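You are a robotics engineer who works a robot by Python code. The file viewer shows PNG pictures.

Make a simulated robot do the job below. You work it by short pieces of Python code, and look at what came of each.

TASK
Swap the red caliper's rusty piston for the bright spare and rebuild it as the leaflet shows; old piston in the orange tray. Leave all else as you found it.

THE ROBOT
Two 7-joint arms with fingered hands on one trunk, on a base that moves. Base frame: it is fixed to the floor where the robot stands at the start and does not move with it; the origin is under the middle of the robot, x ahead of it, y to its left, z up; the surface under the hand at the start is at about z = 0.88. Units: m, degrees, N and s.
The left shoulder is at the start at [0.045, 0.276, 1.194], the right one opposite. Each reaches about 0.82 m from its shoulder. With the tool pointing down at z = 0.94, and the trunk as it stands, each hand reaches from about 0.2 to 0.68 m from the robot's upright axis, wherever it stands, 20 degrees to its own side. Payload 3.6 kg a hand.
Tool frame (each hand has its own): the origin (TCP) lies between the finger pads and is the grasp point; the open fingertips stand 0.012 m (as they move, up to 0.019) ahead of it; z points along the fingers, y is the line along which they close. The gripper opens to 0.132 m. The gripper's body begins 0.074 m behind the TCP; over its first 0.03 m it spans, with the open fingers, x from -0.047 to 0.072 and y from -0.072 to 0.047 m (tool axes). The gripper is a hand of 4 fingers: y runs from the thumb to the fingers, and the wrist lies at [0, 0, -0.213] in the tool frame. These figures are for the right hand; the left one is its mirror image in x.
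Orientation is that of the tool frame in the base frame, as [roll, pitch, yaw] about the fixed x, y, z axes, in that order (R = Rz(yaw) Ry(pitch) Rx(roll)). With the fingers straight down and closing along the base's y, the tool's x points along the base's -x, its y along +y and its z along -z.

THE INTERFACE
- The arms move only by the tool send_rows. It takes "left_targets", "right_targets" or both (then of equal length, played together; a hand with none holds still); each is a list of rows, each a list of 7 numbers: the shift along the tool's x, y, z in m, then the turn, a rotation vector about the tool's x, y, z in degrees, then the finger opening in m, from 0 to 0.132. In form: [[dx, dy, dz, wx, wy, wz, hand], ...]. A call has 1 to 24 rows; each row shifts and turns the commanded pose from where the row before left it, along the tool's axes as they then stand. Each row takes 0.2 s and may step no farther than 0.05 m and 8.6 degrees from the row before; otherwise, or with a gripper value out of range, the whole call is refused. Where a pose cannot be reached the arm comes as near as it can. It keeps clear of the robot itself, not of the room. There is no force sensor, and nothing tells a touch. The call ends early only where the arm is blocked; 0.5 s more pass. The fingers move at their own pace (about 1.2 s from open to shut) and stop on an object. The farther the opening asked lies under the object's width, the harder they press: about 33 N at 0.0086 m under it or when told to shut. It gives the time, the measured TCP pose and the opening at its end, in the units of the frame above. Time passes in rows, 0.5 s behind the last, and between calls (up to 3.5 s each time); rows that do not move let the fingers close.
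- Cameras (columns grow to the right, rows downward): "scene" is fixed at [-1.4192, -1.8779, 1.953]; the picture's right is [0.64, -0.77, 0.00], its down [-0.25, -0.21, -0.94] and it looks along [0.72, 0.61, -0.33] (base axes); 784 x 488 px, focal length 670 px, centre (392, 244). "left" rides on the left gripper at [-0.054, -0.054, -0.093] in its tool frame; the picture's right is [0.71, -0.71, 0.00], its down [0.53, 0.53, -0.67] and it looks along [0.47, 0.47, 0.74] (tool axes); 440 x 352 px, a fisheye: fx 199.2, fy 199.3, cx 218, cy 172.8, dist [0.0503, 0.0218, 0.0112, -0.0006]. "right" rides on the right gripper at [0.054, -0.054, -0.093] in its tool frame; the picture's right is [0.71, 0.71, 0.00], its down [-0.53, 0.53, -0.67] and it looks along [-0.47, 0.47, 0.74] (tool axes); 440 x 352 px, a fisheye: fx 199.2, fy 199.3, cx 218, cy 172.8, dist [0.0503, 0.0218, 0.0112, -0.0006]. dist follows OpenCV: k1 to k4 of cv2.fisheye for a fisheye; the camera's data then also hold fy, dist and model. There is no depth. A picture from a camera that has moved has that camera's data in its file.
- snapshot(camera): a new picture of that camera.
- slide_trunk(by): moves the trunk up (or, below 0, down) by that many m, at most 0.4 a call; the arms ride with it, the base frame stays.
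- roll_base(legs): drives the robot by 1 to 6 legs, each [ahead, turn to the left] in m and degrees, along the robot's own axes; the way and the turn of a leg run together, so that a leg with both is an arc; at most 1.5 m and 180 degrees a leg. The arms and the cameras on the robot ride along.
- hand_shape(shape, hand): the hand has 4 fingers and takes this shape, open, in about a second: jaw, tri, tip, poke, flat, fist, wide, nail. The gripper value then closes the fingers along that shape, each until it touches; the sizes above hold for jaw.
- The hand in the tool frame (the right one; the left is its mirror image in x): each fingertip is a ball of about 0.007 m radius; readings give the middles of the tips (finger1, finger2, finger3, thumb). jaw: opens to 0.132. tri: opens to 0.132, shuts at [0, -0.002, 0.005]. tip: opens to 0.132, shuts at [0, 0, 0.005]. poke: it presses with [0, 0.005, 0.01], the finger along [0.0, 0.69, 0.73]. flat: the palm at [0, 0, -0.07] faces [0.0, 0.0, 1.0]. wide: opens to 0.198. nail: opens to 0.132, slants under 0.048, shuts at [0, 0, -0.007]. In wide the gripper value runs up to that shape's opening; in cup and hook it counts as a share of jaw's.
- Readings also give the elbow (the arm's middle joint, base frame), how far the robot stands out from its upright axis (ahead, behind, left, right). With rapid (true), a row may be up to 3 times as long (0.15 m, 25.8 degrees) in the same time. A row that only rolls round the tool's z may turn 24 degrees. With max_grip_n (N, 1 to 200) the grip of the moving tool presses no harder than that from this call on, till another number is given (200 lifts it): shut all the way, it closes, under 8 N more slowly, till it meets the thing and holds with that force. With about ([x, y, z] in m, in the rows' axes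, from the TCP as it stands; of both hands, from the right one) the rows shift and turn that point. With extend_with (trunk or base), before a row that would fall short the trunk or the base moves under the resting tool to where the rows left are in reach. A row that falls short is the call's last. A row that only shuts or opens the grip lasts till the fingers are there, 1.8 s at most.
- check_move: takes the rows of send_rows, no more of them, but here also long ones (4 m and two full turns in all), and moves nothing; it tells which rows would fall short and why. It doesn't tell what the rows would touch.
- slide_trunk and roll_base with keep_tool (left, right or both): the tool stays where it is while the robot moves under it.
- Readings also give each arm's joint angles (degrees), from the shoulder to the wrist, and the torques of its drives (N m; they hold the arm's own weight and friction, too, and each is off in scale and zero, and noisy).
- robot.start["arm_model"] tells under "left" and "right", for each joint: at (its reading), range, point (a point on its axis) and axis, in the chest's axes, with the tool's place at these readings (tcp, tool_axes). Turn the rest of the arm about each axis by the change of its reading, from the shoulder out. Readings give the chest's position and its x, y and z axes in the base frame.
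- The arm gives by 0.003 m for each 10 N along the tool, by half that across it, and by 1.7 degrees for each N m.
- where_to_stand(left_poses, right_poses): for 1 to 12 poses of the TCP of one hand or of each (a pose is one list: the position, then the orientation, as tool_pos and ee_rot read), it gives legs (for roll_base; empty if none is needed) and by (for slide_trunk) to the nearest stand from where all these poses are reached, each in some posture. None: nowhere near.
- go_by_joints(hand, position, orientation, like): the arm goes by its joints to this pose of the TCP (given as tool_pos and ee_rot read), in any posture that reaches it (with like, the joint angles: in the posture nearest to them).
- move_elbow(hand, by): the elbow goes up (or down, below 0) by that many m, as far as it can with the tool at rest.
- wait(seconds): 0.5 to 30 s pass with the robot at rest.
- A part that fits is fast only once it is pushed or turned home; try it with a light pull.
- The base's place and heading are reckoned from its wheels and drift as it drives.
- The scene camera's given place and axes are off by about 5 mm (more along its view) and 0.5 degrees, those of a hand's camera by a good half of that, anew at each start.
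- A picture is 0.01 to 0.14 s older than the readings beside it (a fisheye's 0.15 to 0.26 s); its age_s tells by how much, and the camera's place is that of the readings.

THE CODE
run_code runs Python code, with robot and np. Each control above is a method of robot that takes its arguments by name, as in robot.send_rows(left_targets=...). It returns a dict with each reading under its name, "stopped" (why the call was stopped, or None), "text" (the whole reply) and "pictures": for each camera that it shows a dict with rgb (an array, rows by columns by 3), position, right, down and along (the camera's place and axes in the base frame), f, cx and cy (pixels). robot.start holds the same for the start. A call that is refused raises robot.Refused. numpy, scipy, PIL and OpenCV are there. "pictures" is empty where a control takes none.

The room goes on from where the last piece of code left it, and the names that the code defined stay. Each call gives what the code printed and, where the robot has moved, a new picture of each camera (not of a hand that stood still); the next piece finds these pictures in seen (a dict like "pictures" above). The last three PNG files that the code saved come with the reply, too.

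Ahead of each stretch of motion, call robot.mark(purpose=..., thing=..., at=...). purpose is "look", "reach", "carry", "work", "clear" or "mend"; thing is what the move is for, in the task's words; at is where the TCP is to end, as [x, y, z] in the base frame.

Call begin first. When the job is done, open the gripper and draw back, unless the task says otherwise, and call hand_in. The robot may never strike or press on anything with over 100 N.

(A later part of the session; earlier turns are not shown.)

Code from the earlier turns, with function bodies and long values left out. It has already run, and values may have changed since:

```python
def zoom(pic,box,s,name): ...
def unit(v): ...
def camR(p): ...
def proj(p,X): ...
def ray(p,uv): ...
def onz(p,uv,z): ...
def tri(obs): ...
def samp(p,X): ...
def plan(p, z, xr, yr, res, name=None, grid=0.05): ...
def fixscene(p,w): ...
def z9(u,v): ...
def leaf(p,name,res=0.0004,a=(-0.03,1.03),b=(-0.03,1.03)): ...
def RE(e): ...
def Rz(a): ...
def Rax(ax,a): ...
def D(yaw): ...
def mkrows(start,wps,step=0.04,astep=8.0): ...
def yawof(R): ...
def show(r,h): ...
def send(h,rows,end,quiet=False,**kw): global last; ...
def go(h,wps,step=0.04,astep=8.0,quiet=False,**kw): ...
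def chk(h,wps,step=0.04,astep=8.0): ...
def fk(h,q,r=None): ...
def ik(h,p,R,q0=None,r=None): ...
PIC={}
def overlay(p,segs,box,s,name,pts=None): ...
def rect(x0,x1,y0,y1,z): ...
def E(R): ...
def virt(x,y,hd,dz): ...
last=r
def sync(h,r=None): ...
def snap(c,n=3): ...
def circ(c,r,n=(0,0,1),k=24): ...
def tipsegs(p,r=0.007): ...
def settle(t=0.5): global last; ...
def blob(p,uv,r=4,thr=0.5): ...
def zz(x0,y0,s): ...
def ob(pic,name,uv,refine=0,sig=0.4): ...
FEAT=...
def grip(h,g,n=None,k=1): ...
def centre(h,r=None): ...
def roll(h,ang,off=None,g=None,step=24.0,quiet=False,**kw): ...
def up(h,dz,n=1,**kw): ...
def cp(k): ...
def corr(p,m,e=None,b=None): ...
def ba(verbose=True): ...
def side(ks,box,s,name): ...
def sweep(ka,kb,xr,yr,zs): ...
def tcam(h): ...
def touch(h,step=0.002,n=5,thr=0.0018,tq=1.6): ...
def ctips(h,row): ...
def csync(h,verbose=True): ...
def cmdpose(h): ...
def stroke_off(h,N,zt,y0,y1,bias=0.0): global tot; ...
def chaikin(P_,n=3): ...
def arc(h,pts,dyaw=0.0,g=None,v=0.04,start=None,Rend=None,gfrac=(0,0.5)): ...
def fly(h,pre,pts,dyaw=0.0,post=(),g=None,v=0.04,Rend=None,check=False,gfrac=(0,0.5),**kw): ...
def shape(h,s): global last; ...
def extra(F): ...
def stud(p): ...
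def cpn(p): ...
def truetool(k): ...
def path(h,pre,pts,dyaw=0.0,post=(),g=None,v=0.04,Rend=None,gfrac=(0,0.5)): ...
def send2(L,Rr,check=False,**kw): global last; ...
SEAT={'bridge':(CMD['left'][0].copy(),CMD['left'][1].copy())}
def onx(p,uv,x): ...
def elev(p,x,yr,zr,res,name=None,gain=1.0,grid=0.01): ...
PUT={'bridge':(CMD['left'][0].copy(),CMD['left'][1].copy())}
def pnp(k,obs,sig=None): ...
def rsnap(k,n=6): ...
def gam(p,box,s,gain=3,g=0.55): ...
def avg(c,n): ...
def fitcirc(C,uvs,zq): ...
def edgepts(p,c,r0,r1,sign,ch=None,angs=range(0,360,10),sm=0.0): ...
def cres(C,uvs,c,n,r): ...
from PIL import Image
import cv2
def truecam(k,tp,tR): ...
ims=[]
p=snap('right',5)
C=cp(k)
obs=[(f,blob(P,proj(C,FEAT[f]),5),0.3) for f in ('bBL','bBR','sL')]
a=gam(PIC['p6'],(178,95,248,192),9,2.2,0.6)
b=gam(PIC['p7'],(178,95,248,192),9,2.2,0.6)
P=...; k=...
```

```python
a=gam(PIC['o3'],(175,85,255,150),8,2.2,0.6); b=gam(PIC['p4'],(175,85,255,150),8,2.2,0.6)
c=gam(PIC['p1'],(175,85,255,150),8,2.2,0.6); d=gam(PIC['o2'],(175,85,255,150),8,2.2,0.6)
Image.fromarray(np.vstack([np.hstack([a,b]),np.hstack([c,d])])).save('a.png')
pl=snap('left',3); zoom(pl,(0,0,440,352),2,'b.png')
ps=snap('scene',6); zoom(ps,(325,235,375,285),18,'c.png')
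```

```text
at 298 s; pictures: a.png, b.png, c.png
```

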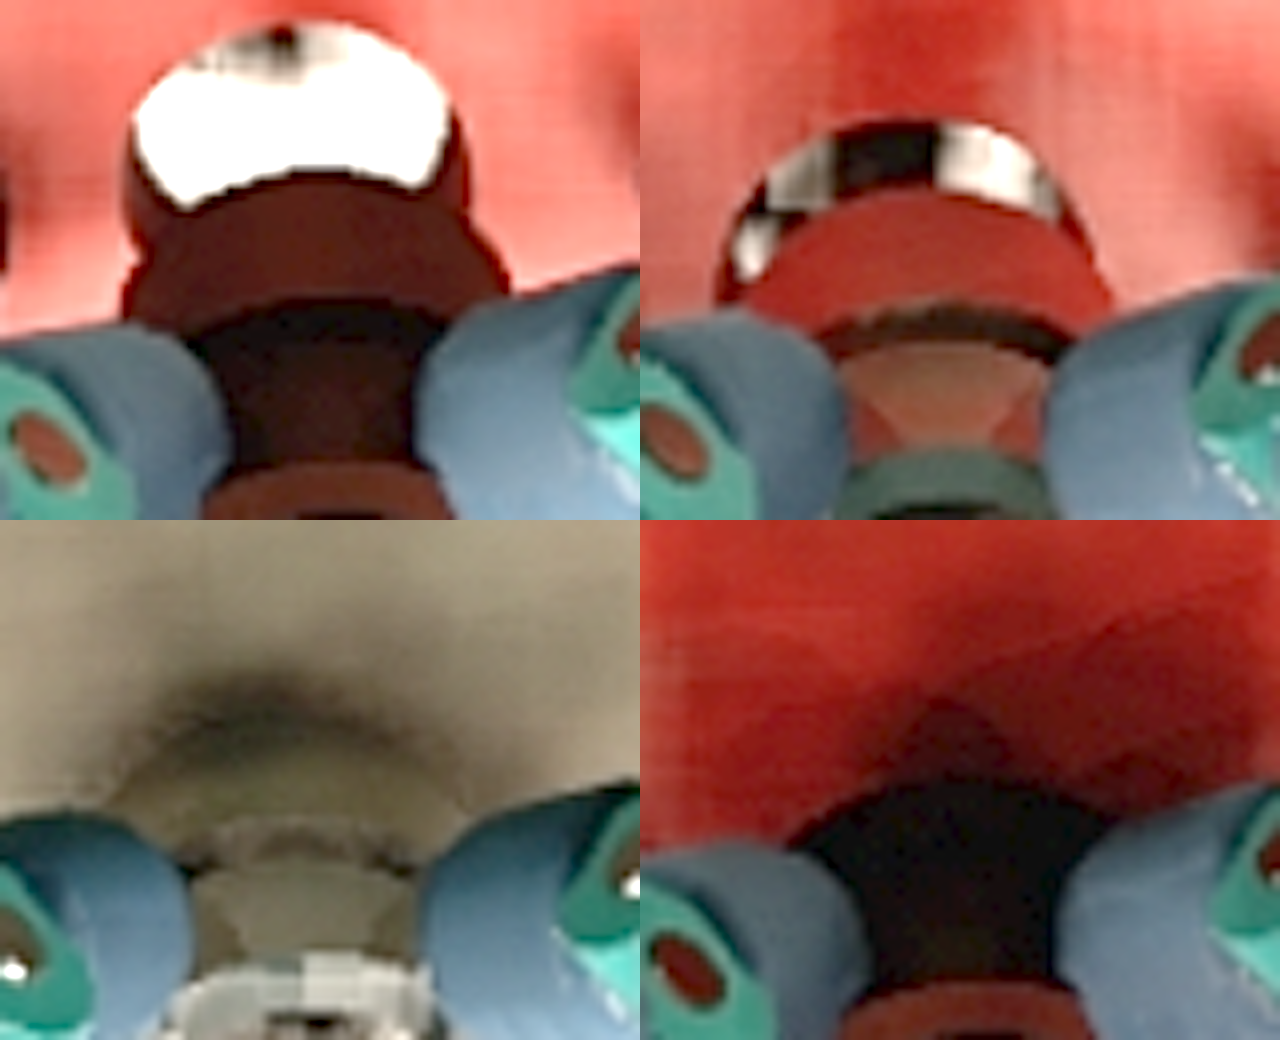

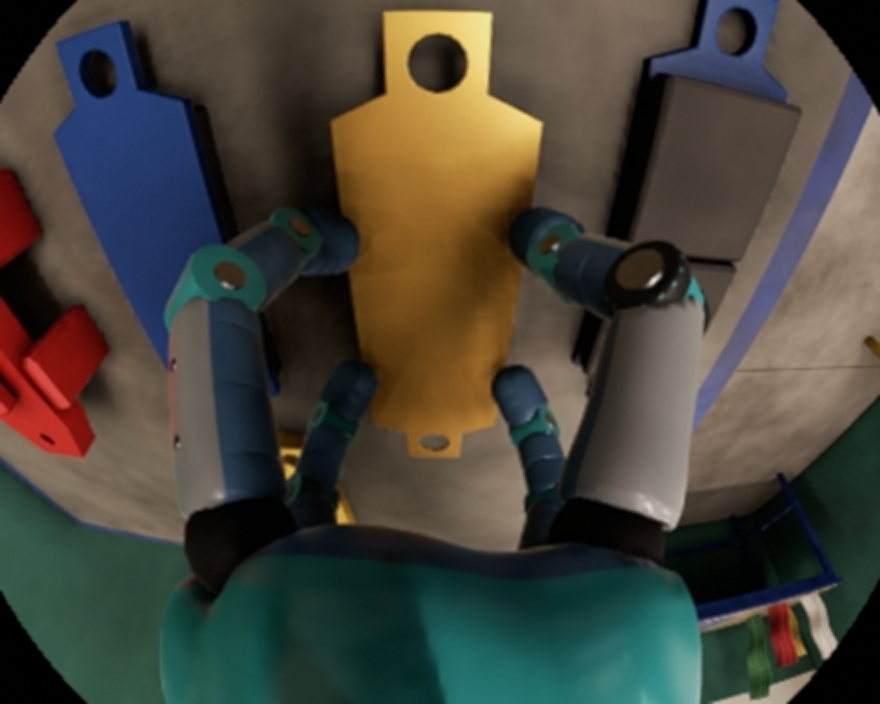

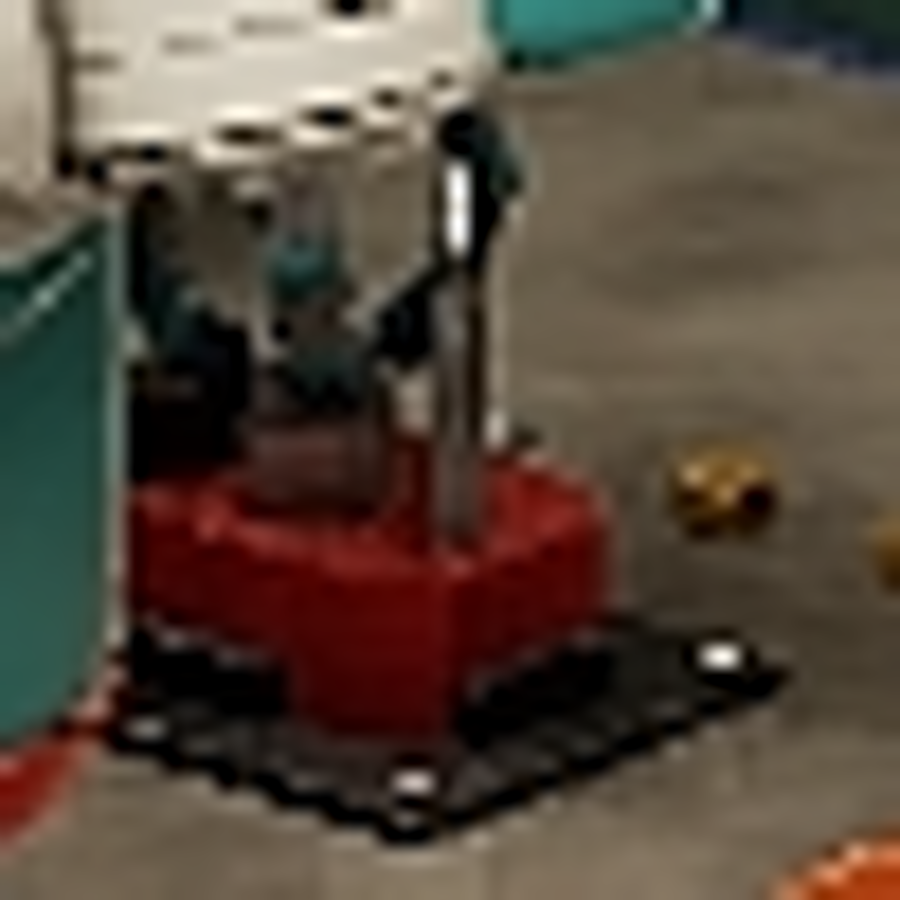

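```python
robot.mark(purpose="carry", thing="bright spare piston", at=[0.531,-0.027,0.9455])
go('right',[(np.array([0.5306,-0.0270,0.9745]),None,None,1),(None,None,None,1)])
def lookr(k,feats=('bBL','bBR','sL'),n=5):
    P=snap('right',n); PIC[k]=P; C=cp(k)
    obs=[(f,blob(P,proj(C,FEAT[f]),5),0.3) for f in feats]
    return pnp(k,obs)
lookr('p8')
a=gam(PIC['p5'],(178,95,248,192),9,2.2,0.6); b=gam(PIC['p8'],(178,95,248,192),9,2.2,0.6)
Image.fromarray(np.hstack([a,b])).save('a.png')
```

```text
right t 298.7 stop None pos [0.5319, -0.0281, 0.9729] err mm [ 1.3 -1.1 -1.6] rot [-179.7, -6.8, -45.2] yaw 134.8 gap 0.0286 
   q [86.8, 39.2, -74.4, 121.6, -92.3, 93.1, 65.0] tq [14.23, 2.25, 4.94, 0.15, -0.03, 0.15, -0.14] 
   tips [[0.0188, -0.0001, 0.0041], [-0.0008, 0.019, 0.0049], [-0.0208, 0.0002, 0.0041], [0.0001, -0.0173, 0.004]]
p8 true tool [ 0.5302 -0.029   0.9732] yaw 134.87 z [ 0.0905 -0.078  -0.9928] cmd [ 0.5306 -0.027   0.9745] res [-1.8  0.2  0.9  0.2  0.5 -0.6]
at 299 s; pictures: scene, a.png
```

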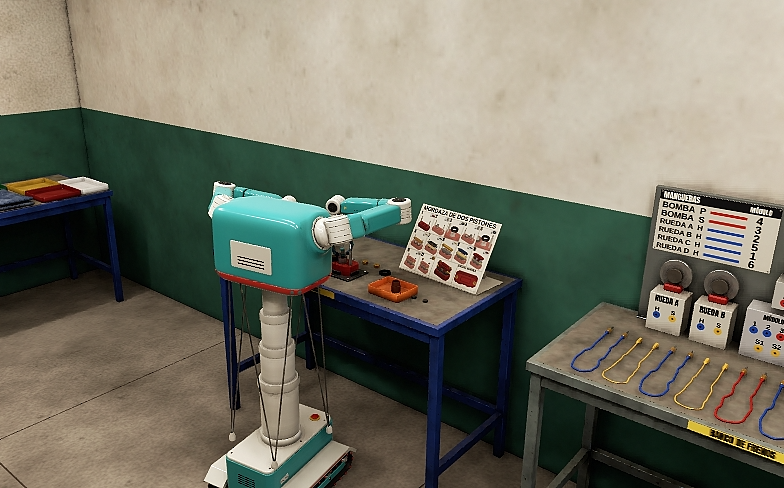

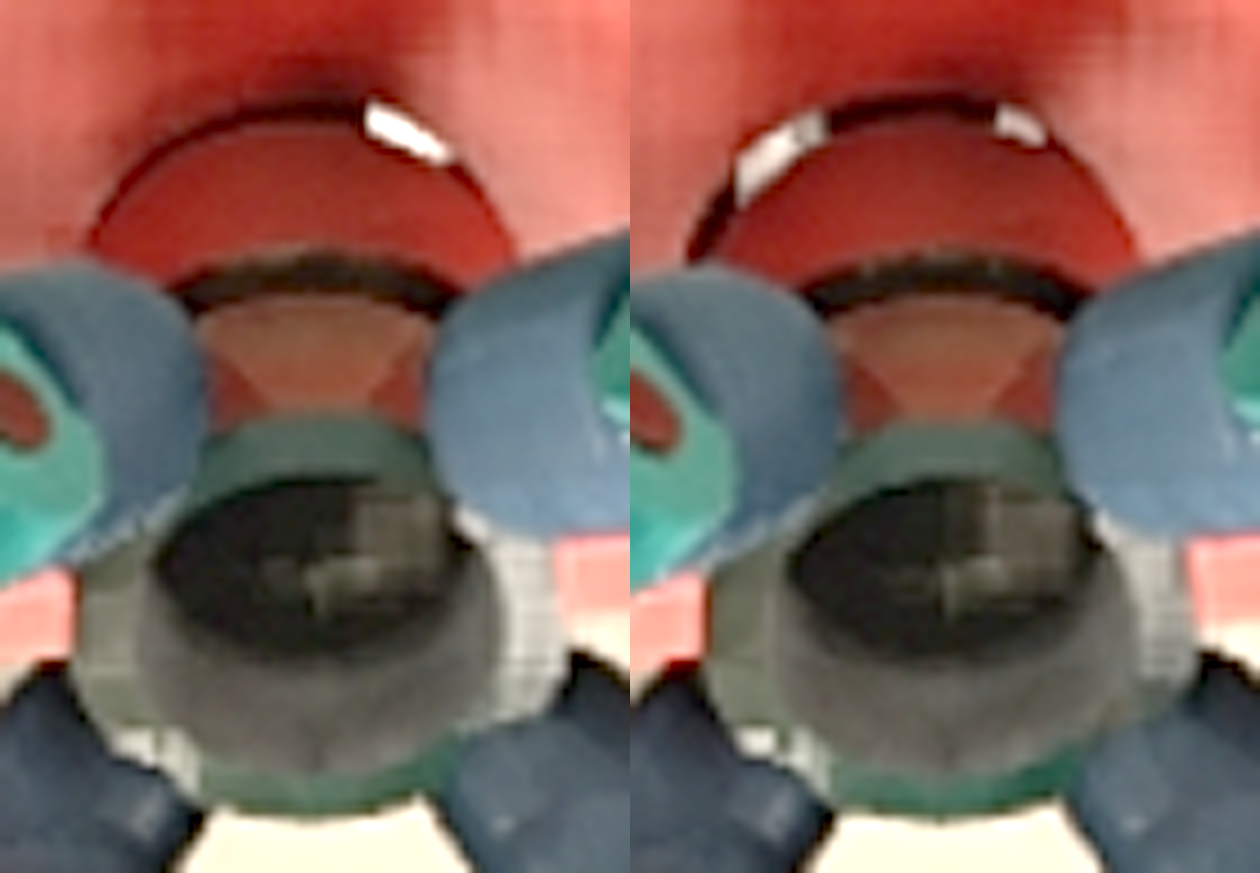

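```python
go('right',[(np.array([0.5316,-0.0268,0.979]),None,None,1),(np.array([0.5317,-0.0268,0.976]),None,None,1),(np.array([0.5317,-0.0268,0.9735]),None,None,1)])
lookr('p9')
a=gam(PIC['p5'],(178,95,248,192),9,2.2,0.6); b=gam(PIC['p9'],(178,95,248,192),9,2.2,0.6)
Image.fromarray(np.hstack([a,b])).save('a.png')
```

```text
right t 299.8 stop None pos [0.5312, -0.0279, 0.9727] err mm [-0.5 -1.1 -0.8] rot [-179.7, -6.8, -45.2] yaw 134.8 gap 0.0286 
   q [86.7, 39.0, -74.5, 121.2, -92.4, 93.1, 64.8] tq [13.87, 2.89, 4.74, 0.44, -0.11, 0.12, -0.11] 
   tips [[0.0188, -0.0001, 0.0041], [-0.0008, 0.019, 0.0049], [-0.0208, 0.0002, 0.0041], [0.0001, -0.0173, 0.004]]
p9 true tool [ 0.5318 -0.0276  0.9725] yaw 134.91 z [ 0.0899 -0.0801 -0.9927] cmd [ 0.5317 -0.0268  0.9735] res [-1.9  0.   0.9 -0.   0.7 -0.5]
at 300 s; pictures: scene, a.png
```

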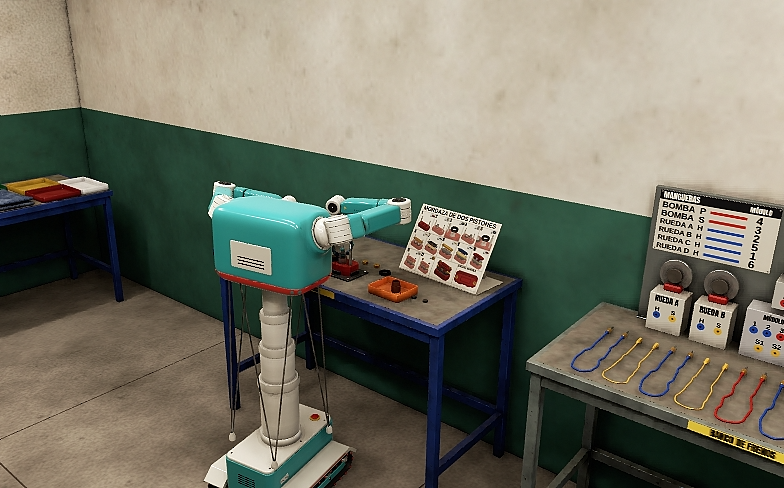

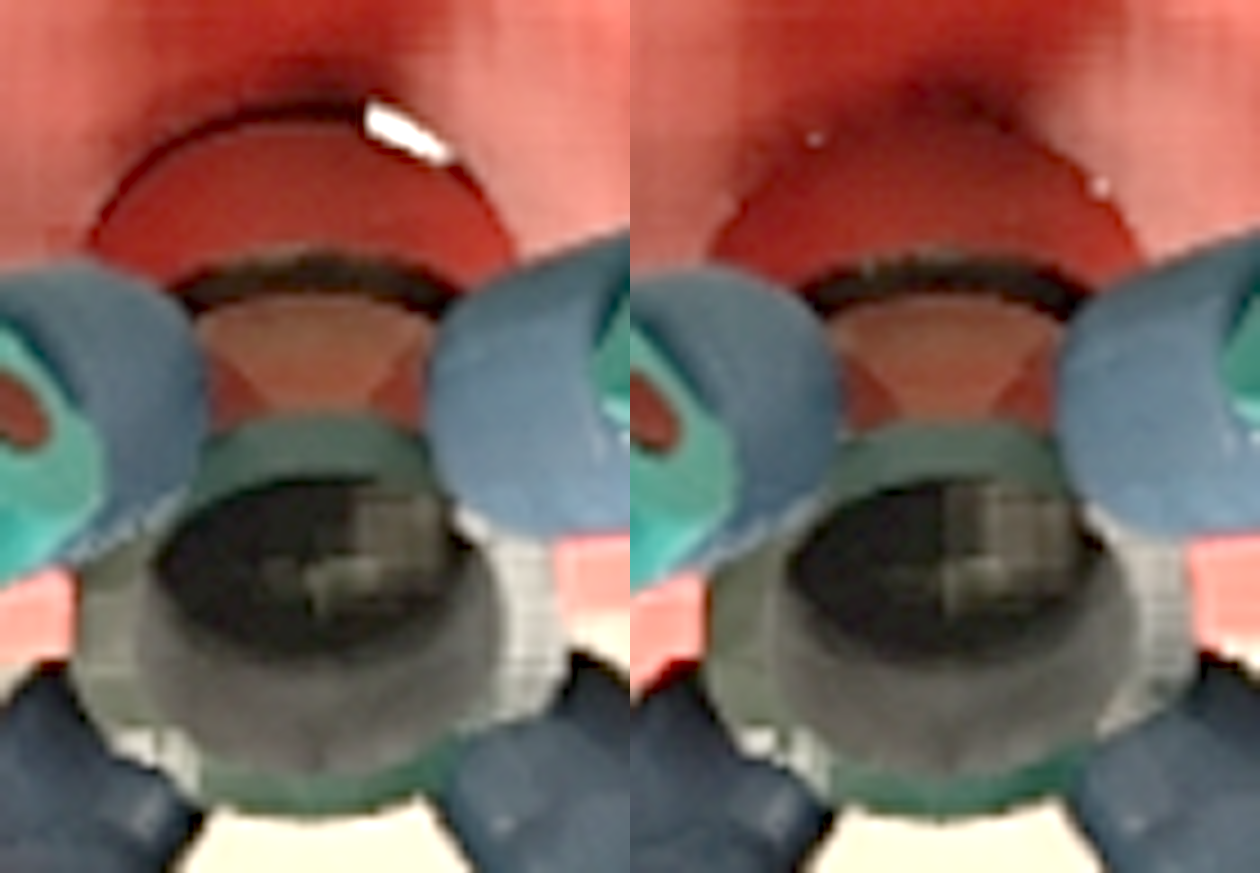

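```python
go('right',[(np.array([0.5314,-0.0268,0.9695]),None,None,1)])
lag=last['right_tool_pos'][2]-0.9695
if lag<0.0015:
    go('right',[(np.array([0.5313,-0.0268,0.9655]),None,None,1)])
lookr('p10')
a=gam(PIC['p9'],(178,95,248,192),9,2.2,0.6); b=gam(PIC['p10'],(178,95,248,192),9,2.2,0.6)
Image.fromarray(np.hstack([a,b])).save('a.png')
```

```text
right t 300.5 stop None pos [0.5321, -0.0282, 0.9691] err mm [ 0.7 -1.4 -0.4] rot [-179.7, -6.8, -45.2] yaw 134.8 gap 0.0286 
   q [86.4, 38.9, -74.8, 121.2, -92.9, 92.9, 64.9] tq [13.49, 2.19, 4.78, 0.4, -0.3, 0.23, 0.0] 
   tips [[0.0188, -0.0001, 0.0041], [-0.0003, 0.0197, 0.0043], [-0.0208, 0.0002, 0.0041], [0.0001, -0.0173, 0.004]]
right t 301.2 stop None pos [0.5329, -0.0273, 0.9656] err mm [ 1.6 -0.5  0.1] rot [-179.8, -6.7, -45.2] yaw 134.8 gap 0.0286 
   q [86.0, 38.8, -75.1, 121.0, -93.4, 92.6, 64.6] tq [13.53, 2.53, 4.66, 0.52, -0.75, 0.2, 0.0] 
   tips [[0.0188, -0.0001, 0.0041], [-0.0003, 0.0197, 0.0043], [-0.0208, 0.0002, 0.0041], [0.0001, -0.0173, 0.004]]
p10 true tool [ 0.532  -0.0277  0.9655] yaw 134.92 z [ 0.0876 -0.0802 -0.9929] cmd [ 0.5313 -0.0268  0.9655] res [-1.7  0.2  1.2  0.1  0.4 -0.7]
at 301 s; pictures: scene, right, a.png
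```

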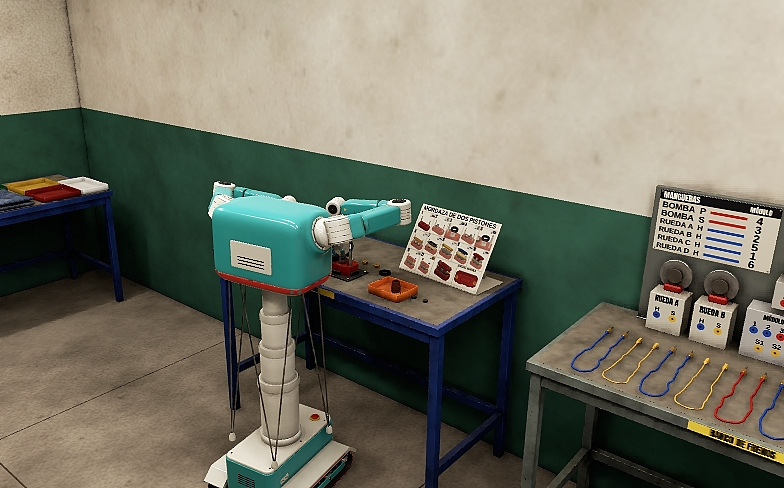

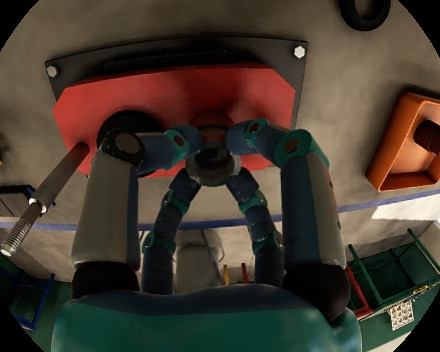

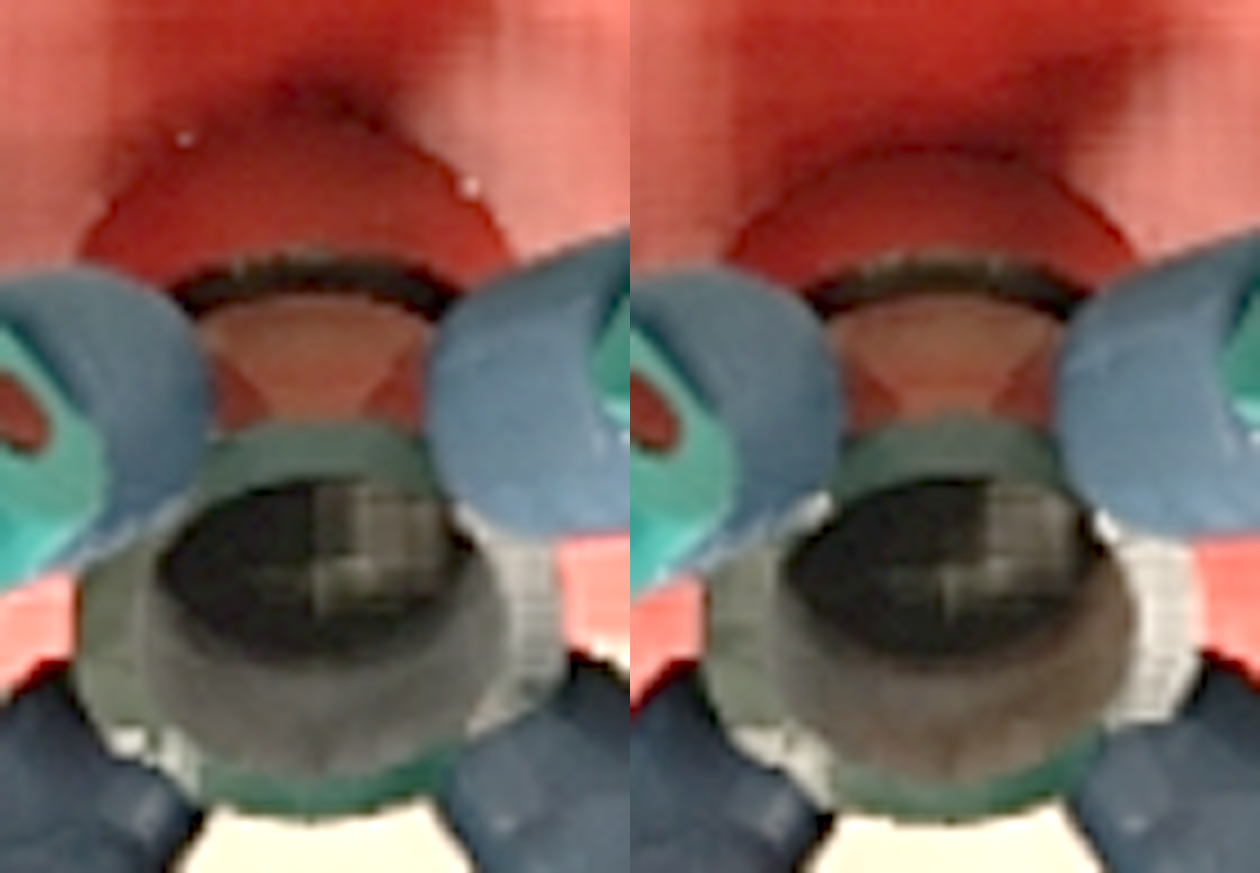

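```python
robot.mark(purpose="work", thing="bright spare piston", at=[0.5313,-0.027,0.943])
go('right',[(np.array([0.5312,-0.0270,0.958]),None,None,1),(np.array([0.5312,-0.0270,0.9515]),None,None,1),(np.array([0.5312,-0.0270,0.947]),None,None,1)])
P=snap('right',4); PIC['p11']=P
zoom(P,(100,60,320,220),5,'a.png')
```

```text
right t 302.3 stop None pos [0.5323, -0.027, 0.9466] err mm [ 1.1  0.  -0.4] rot [-179.7, -6.8, -45.3] yaw 134.7 gap 0.0286 
   q [84.2, 37.9, -77.0, 120.8, -96.3, 91.5, 65.0] tq [14.17, 1.45, 4.9, 0.88, -0.34, 0.09, 0.06] 
   tips [[0.0188, -0.0001, 0.0041], [-0.0003, 0.0197, 0.0043], [-0.0208, 0.0002, 0.0041], [0.0001, -0.0173, 0.004]]
at 302 s; pictures: scene, right, a.png
```

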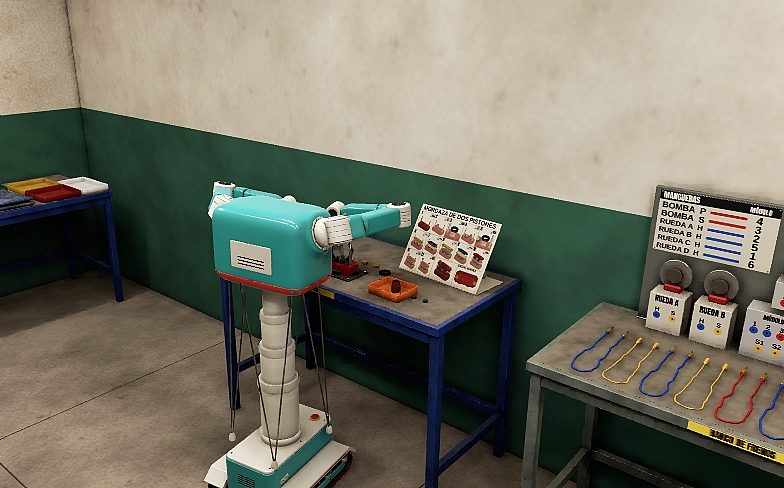

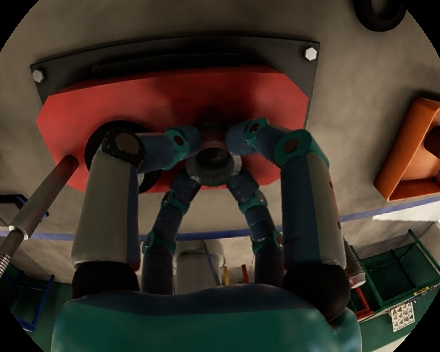

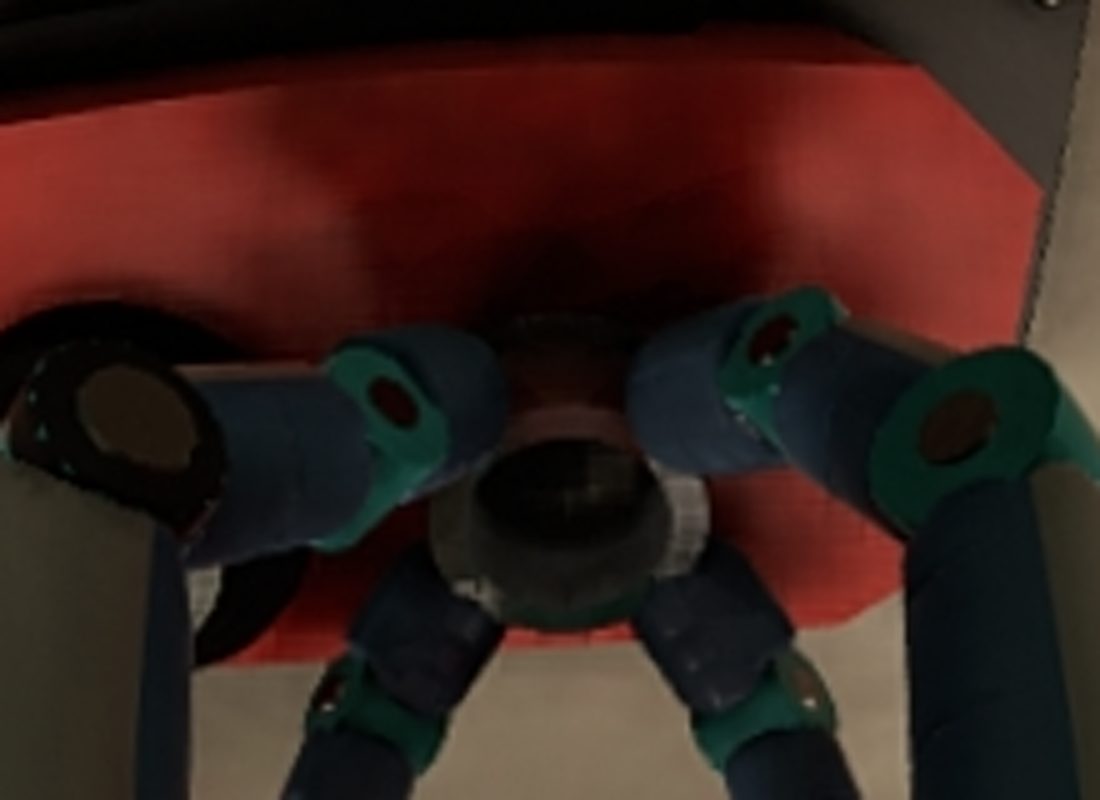

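```python
go('right',[(np.array([0.5312,-0.0270,0.9435]),None,None,1),(np.array([0.5312,-0.0270,0.940]),None,None,1)])
P=snap('right',4); PIC['p12']=P
a=gam(PIC['p11'],(178,105,248,192),9,3,0.6); b=gam(PIC['p12'],(178,105,248,192),9,3,0.6)
Image.fromarray(np.hstack([a,b])).save('a.png')
C=cp('p12'); obs=[(f,blob(P,proj(C,FEAT[f]),5),0.3) for f in ('bBL','bBR')]
pnp('p12',obs);
```

```text
right t 303.2 stop None pos [0.5316, -0.0287, 0.9443] err mm [ 0.4 -1.7  4.3] rot [-179.6, -6.8, -45.1] yaw 134.9 gap 0.0289 
   q [83.9, 38.1, -77.0, 120.8, -96.8, 91.3, 64.7] tq [10.23, 1.62, 1.9, -0.15, -0.22, -0.53, -0.08] 
   tips [[0.0188, -0.0001, 0.0041], [-0.0003, 0.0197, 0.0043], [-0.0208, 0.0002, 0.0041], [0.0001, -0.0173, 0.004]]
p12 true tool [ 0.5324 -0.0275  0.9448] yaw 134.91 z [ 0.0909 -0.0764 -0.9929] cmd [ 0.5312 -0.027   0.94  ] res [-0.2 -0.4  0.3  0.3]
at 303 s; pictures: scene, a.png
```

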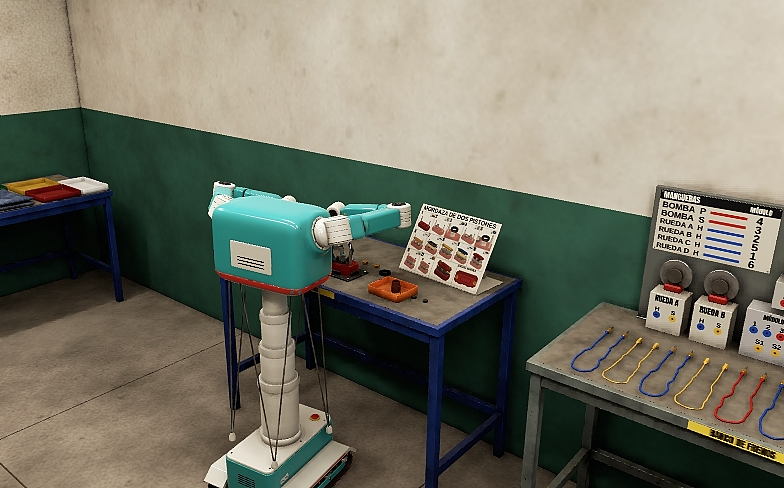

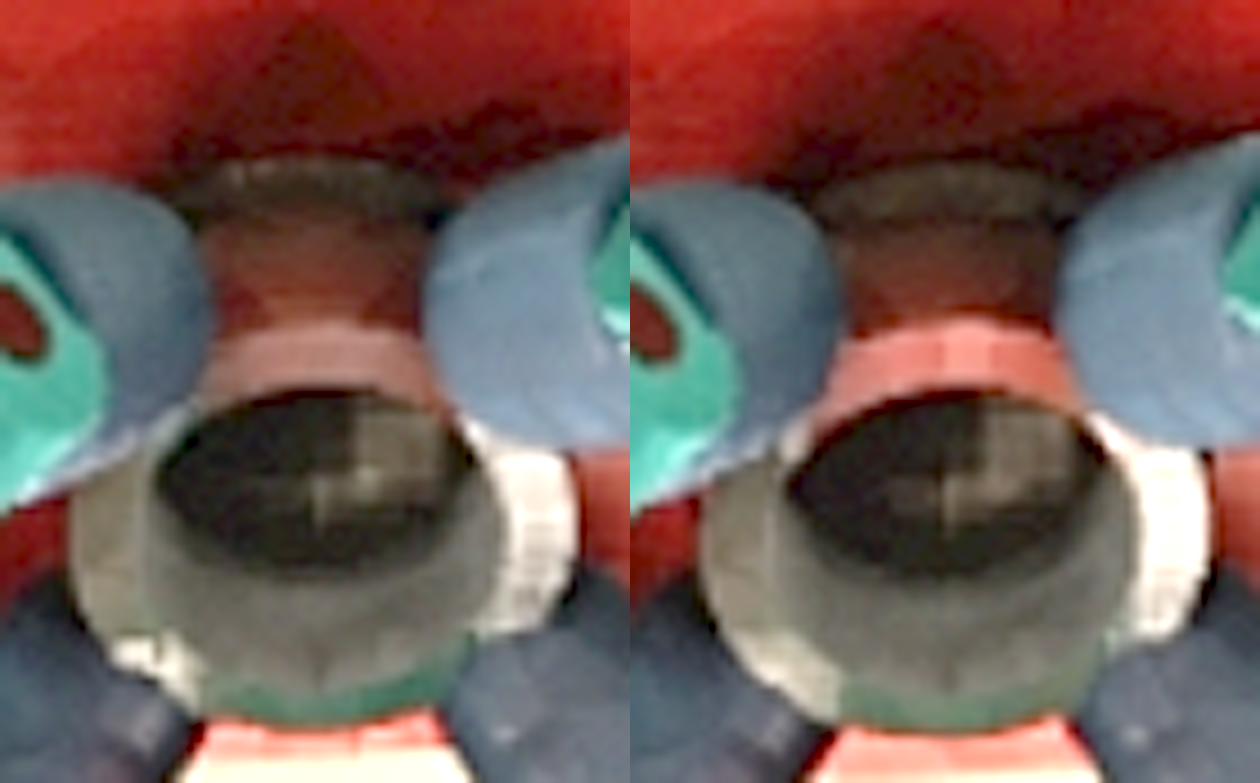

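```python
go('right',[(np.array([0.5314,-0.0272,0.9375]),None,None,1)])
go('right',[(np.array([0.5314,-0.0272,0.944]),None,None,1),(np.array([0.5314,-0.0272,0.948]),None,None,1)])
P=snap('right',4); PIC['p13']=P
a=gam(PIC['p12'],(178,105,248,192),9,3,0.6); b=gam(PIC['p13'],(178,105,248,192),9,3,0.6)
Image.fromarray(np.hstack([a,b])).save('a.png')
C=cp('p13'); obs=[(f,blob(P,proj(C,FEAT[f]),5),0.3) for f in ('bBL','bBR')]
pnp('p13',obs);
```

```text
right t 303.9 stop None pos [0.5316, -0.0287, 0.944] err mm [ 0.2 -1.5  6.5] rot [-179.5, -6.8, -45.1] yaw 135.0 gap 0.0289 
   q [83.8, 38.1, -77.1, 120.8, -96.9, 91.3, 64.7] tq [9.07, 1.32, 0.47, -0.01, -0.29, -0.64, 0.01] 
   tips [[0.0188, -0.0001, 0.0041], [-0.0003, 0.0197, 0.0043], [-0.0208, 0.0002, 0.0041], [0.0001, -0.0173, 0.004]]
right t 304.8 stop None pos [0.5318, -0.0276, 0.948] err mm [ 0.4 -0.4  0. ] rot [-179.7, -6.6, -45.1] yaw 134.9 gap 0.0285 
   q [84.2, 38.2, -76.8, 120.9, -96.2, 91.5, 64.7] tq [14.26, 2.94, 4.83, 0.5, -0.37, 0.38, -0.02] 
   tips [[0.0188, -0.0001, 0.0041], [-0.0003, 0.0197, 0.0043], [-0.0208, 0.0002, 0.0041], [0.0001, -0.0173, 0.004]]
p13 true tool [ 0.5319 -0.0278  0.9473] yaw 134.89 z [ 0.0879 -0.0803 -0.9929] cmd [ 0.5314 -0.0272  0.948 ] res [-0.2 -0.3 -0.3  0. ]
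at 305 s; pictures: scene, a.png
```

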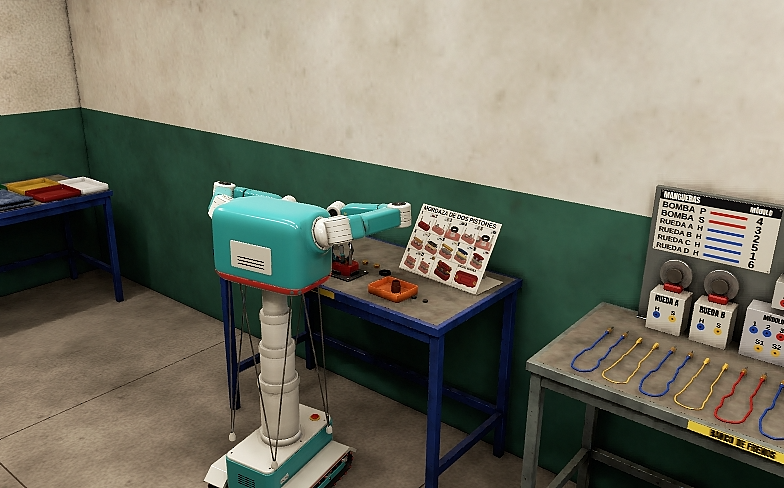

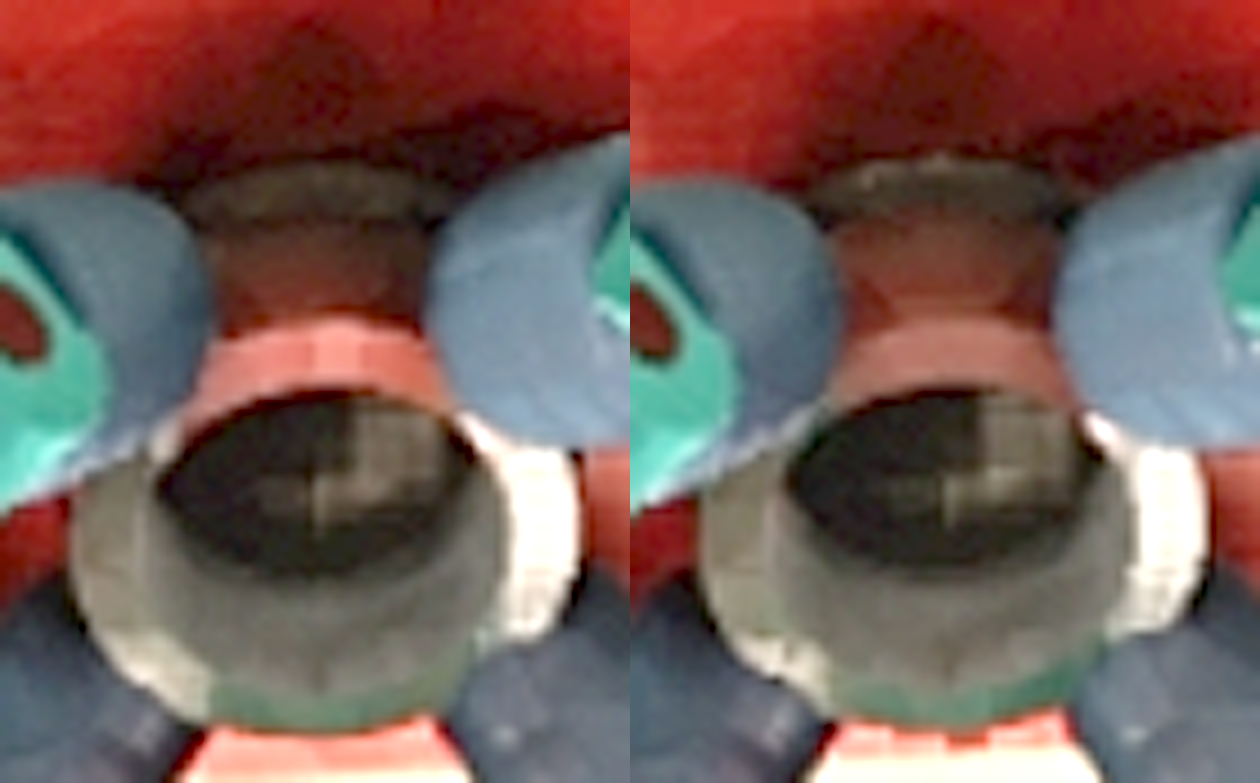

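```python
for k in ('o1','o2'):
    P=PIC[k]; C=cp(k); obs=[(f,blob(P,proj(C,FEAT[f]),5),0.3) for f in ('bBL','bBR')]
    pnp(k,obs)
ims=[]
for k in ('o1','p12'):
    P=PIC[k]; Ct=cp(k)
    box=(178,112,248,192); s=9
    im=np.ascontiguousarray(gam(P,box,s,3,0.6))
    for r_,z_,col in ((0.0157,0.946,(0,255,0)),(0.0112,0.946,(255,255,0)),(0.0198,0.930,(0,255,255))):
      for th in np.linspace(0,2*np.pi,40):
        u=proj(Ct,np.array([0.5312+r_*np.cos(th),-0.028+r_*np.sin(th),z_]))
        cv2.circle(im,(int((u[0]+0.5-box[0])*s),int((u[1]+0.5-box[1])*s)),2,col,-1)
    ims.append(im)
Image.fromarray(np.hstack(ims)).save('a.png')
```

```text
o1 true tool [ 0.5314 -0.0263  0.9443] yaw 134.87 z [ 3.00e-04 -4.56e-02 -9.99e-01] cmd [ 0.5314 -0.0272  0.948 ] res [-0.2 -0.   0.1  0.1]
o2 true tool [ 0.5314 -0.0267  0.95  ] yaw 134.97 z [ 2.00e-04 -4.47e-02 -9.99e-01] cmd [ 0.5314 -0.0272  0.948 ] res [-0.1 -0.3 -0.1  0.3]
at 305 s; pictures: a.png
```

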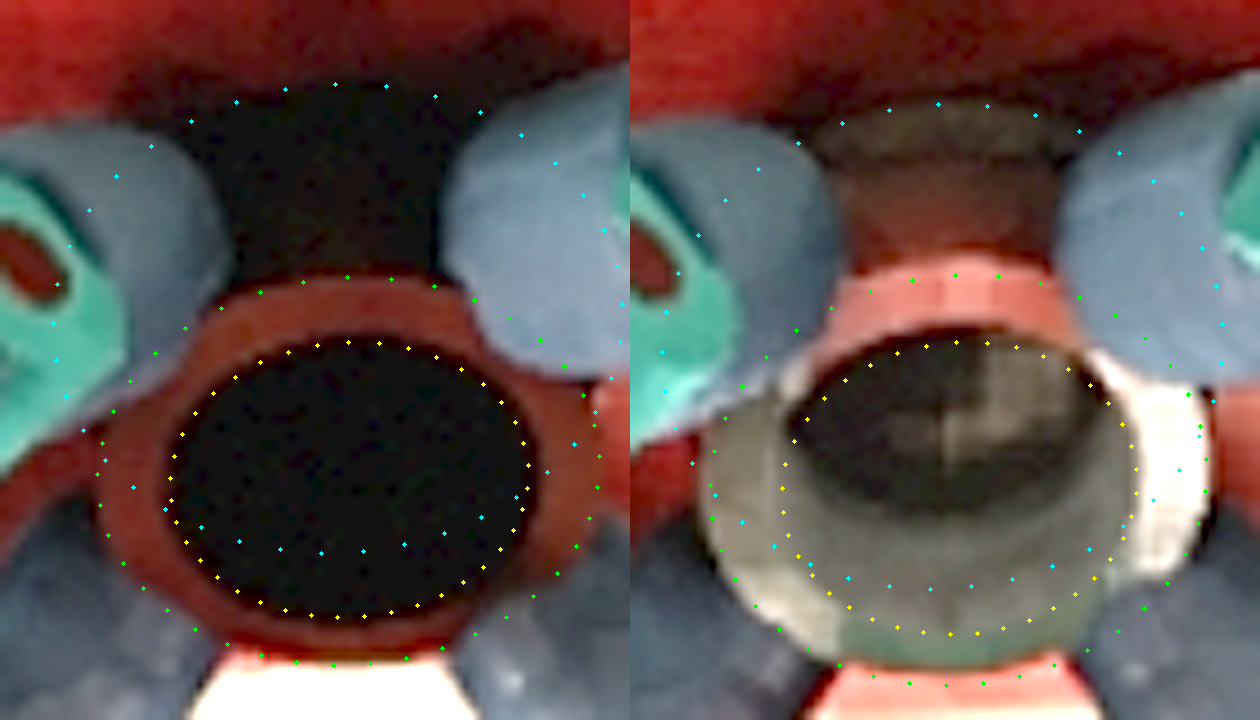

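```python
go('right',[(np.array([0.5314,-0.0272,0.9445]),None,None,1),(np.array([0.5314,-0.0272,0.9415]),None,None,1)])
robot.mark(purpose="clear", thing="bright spare piston", at=[0.5314,-0.027,0.99])
go('right',[(np.array([0.5314,-0.0272,0.944]),None,0.052,1),(None,None,0.052,2),(np.array([0.5314,-0.0268,0.965]),None,0.056,1),(np.array([0.5314,-0.026,0.995]),None,0.062,1)])
lookr('p14')
zoom(PIC['p14'],(90,40,330,200),5,'a.png')
print(PUT['ring'][0], SEAT['ring'][0])
```

```text
right t 305.7 stop None pos [0.5332, -0.0283, 0.9457] err mm [ 1.8 -1.1  4.2] rot [-179.5, -6.8, -45.2] yaw 134.9 gap 0.0285 
   q [83.9, 38.2, -77.0, 120.9, -96.7, 91.4, 64.7] tq [11.53, 2.53, 2.79, 0.59, -0.2, -0.15, -0.04] 
   tips [[0.0188, -0.0001, 0.0041], [-0.0003, 0.0197, 0.0043], [-0.0208, 0.0002, 0.0041], [0.0001, -0.0173, 0.004]]
right t 307.2 stop None pos [0.5311, -0.0254, 0.9945] err mm [-0.3  0.6 -0.5] rot [-179.6, -6.8, -45.2] yaw 134.8 gap 0.0622 
   q [88.5, 39.4, -72.1, 121.1, -89.4, 94.7, 64.7] tq [13.41, 2.87, 4.19, 0.28, 0.02, 0.13, -0.02] 
   tips [[0.0372, -0.0002, 0.0056], [0.0004, 0.0373, 0.0051], [-0.0365, 0.0001, 0.0056], [-0.0003, -0.0363, 0.0049]]
p14 true tool [ 0.5316 -0.0263  0.9913] yaw 134.94 z [ 0.0915 -0.0798 -0.9926] cmd [ 0.5314 -0.026   0.995 ] res [-1.6  0.2 -0.3  0.2  1.4 -1. ]
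[ 0.645 -0.17   0.893] [ 0.5317 -0.0261  0.9425]
at 307 s; pictures: scene, right, a.png
```

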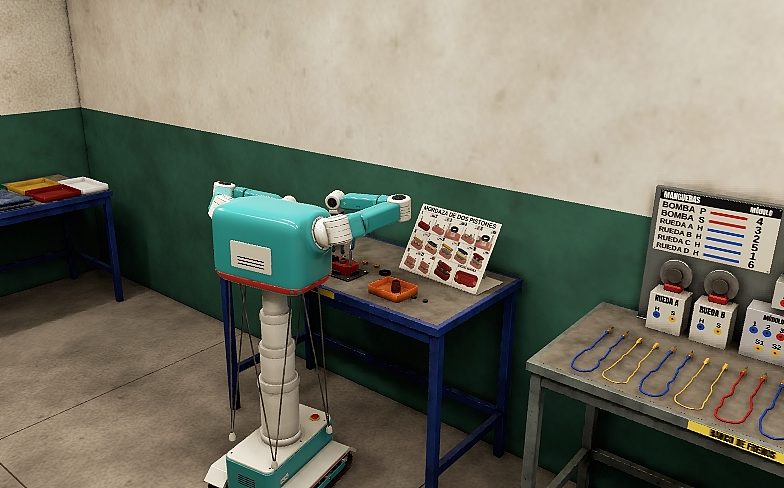

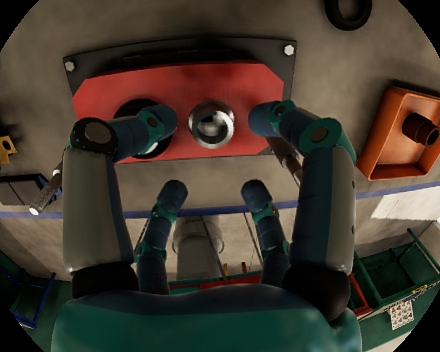

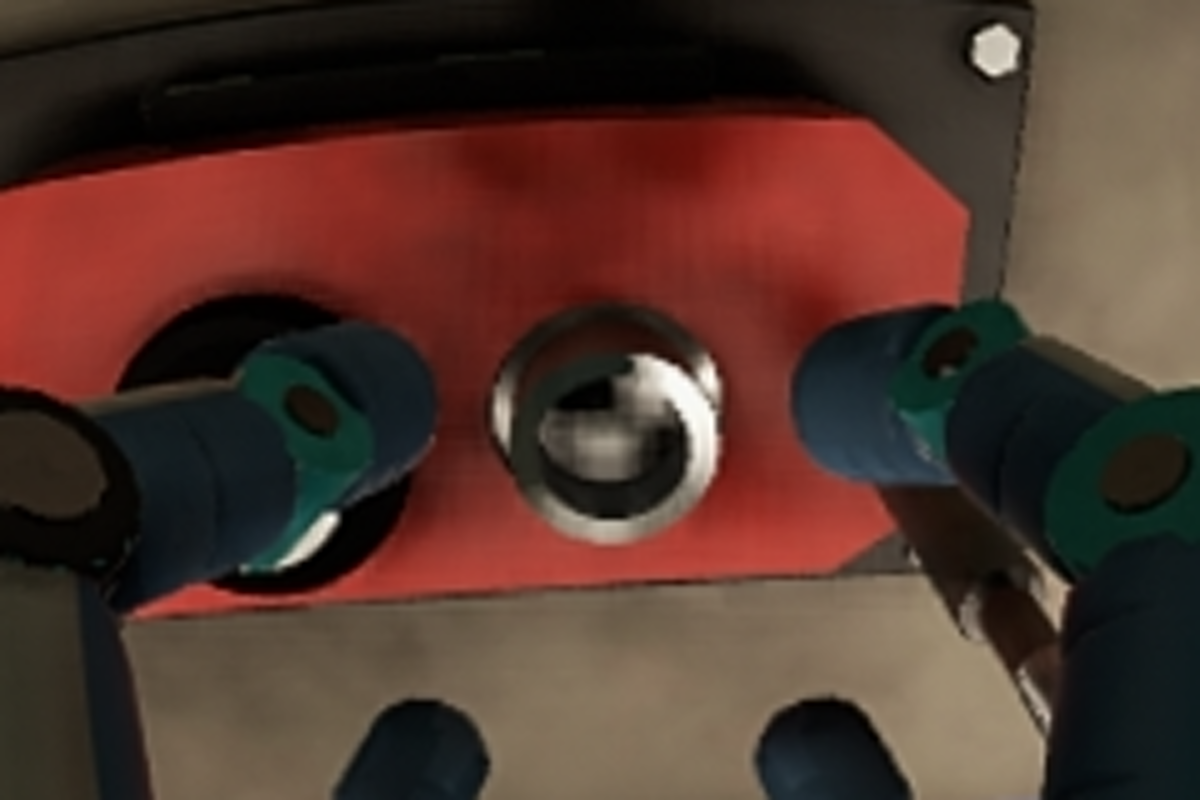

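```python
lookr('p14')
P=PIC['o0']; C=cp('o0'); pnp('o0',[(f,blob(P,proj(C,FEAT[f]),5),0.3) for f in ('bBL','bBR','sL')])
def ovl(k,box,s,circs,gain=2.2,g=0.6):
    P=PIC[k]; Ct=cp(k)
    im=np.ascontiguousarray(gam(P,box,s,gain,g))
    for c,r_,col in circs:
      for th in np.linspace(0,2*np.pi,40):
        u=proj(Ct,np.array([c[0]+r_*np.cos(th),c[1]+r_*np.sin(th),c[2]]))
        cv2.circle(im,(int((u[0]+0.5-box[0])*s),int((u[1]+0.5-box[1])*s)),2,col,-1)
    return im
cs=[((0.5312,-0.028,0.946),0.0158,(0,255,0)),((0.5312,-0.028,0.946),0.0114,(255,255,0)),((0.5312,-0.028,0.930),0.0198,(0,255,255))]
Image.fromarray(np.hstack([ovl('o0',(180,95,245,170),10,cs),ovl('p14',(180,85,245,160),10,cs,1.5)])).save('a.png')
cs=[((0.645,-0.167,0.8915),0.0265,(0,255,0)),((0.645,-0.167,0.8915),0.0165,(255,255,0))]
Image.fromarray(np.hstack([ovl('p14',(310,0,385,50),9,cs),ovl('n6',(150,80,285,170),5,cs)])).save('b.png')
```

```text
p14 true tool [ 0.5316 -0.0263  0.9913] yaw 134.94 z [ 0.0916 -0.0797 -0.9926] cmd [ 0.5314 -0.026   0.995 ] res [-1.6  0.2 -0.3  0.2  1.4 -1. ]
o0 true tool [ 0.5323 -0.0253  0.9743] yaw 134.96 z [-6.00e-04 -4.55e-02 -9.99e-01] cmd [ 0.5314 -0.026   0.995 ] res [-0.8  0.5  0.8  0.6 -0.1 -0.5]
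at 307 s; pictures: a.png, b.png
```

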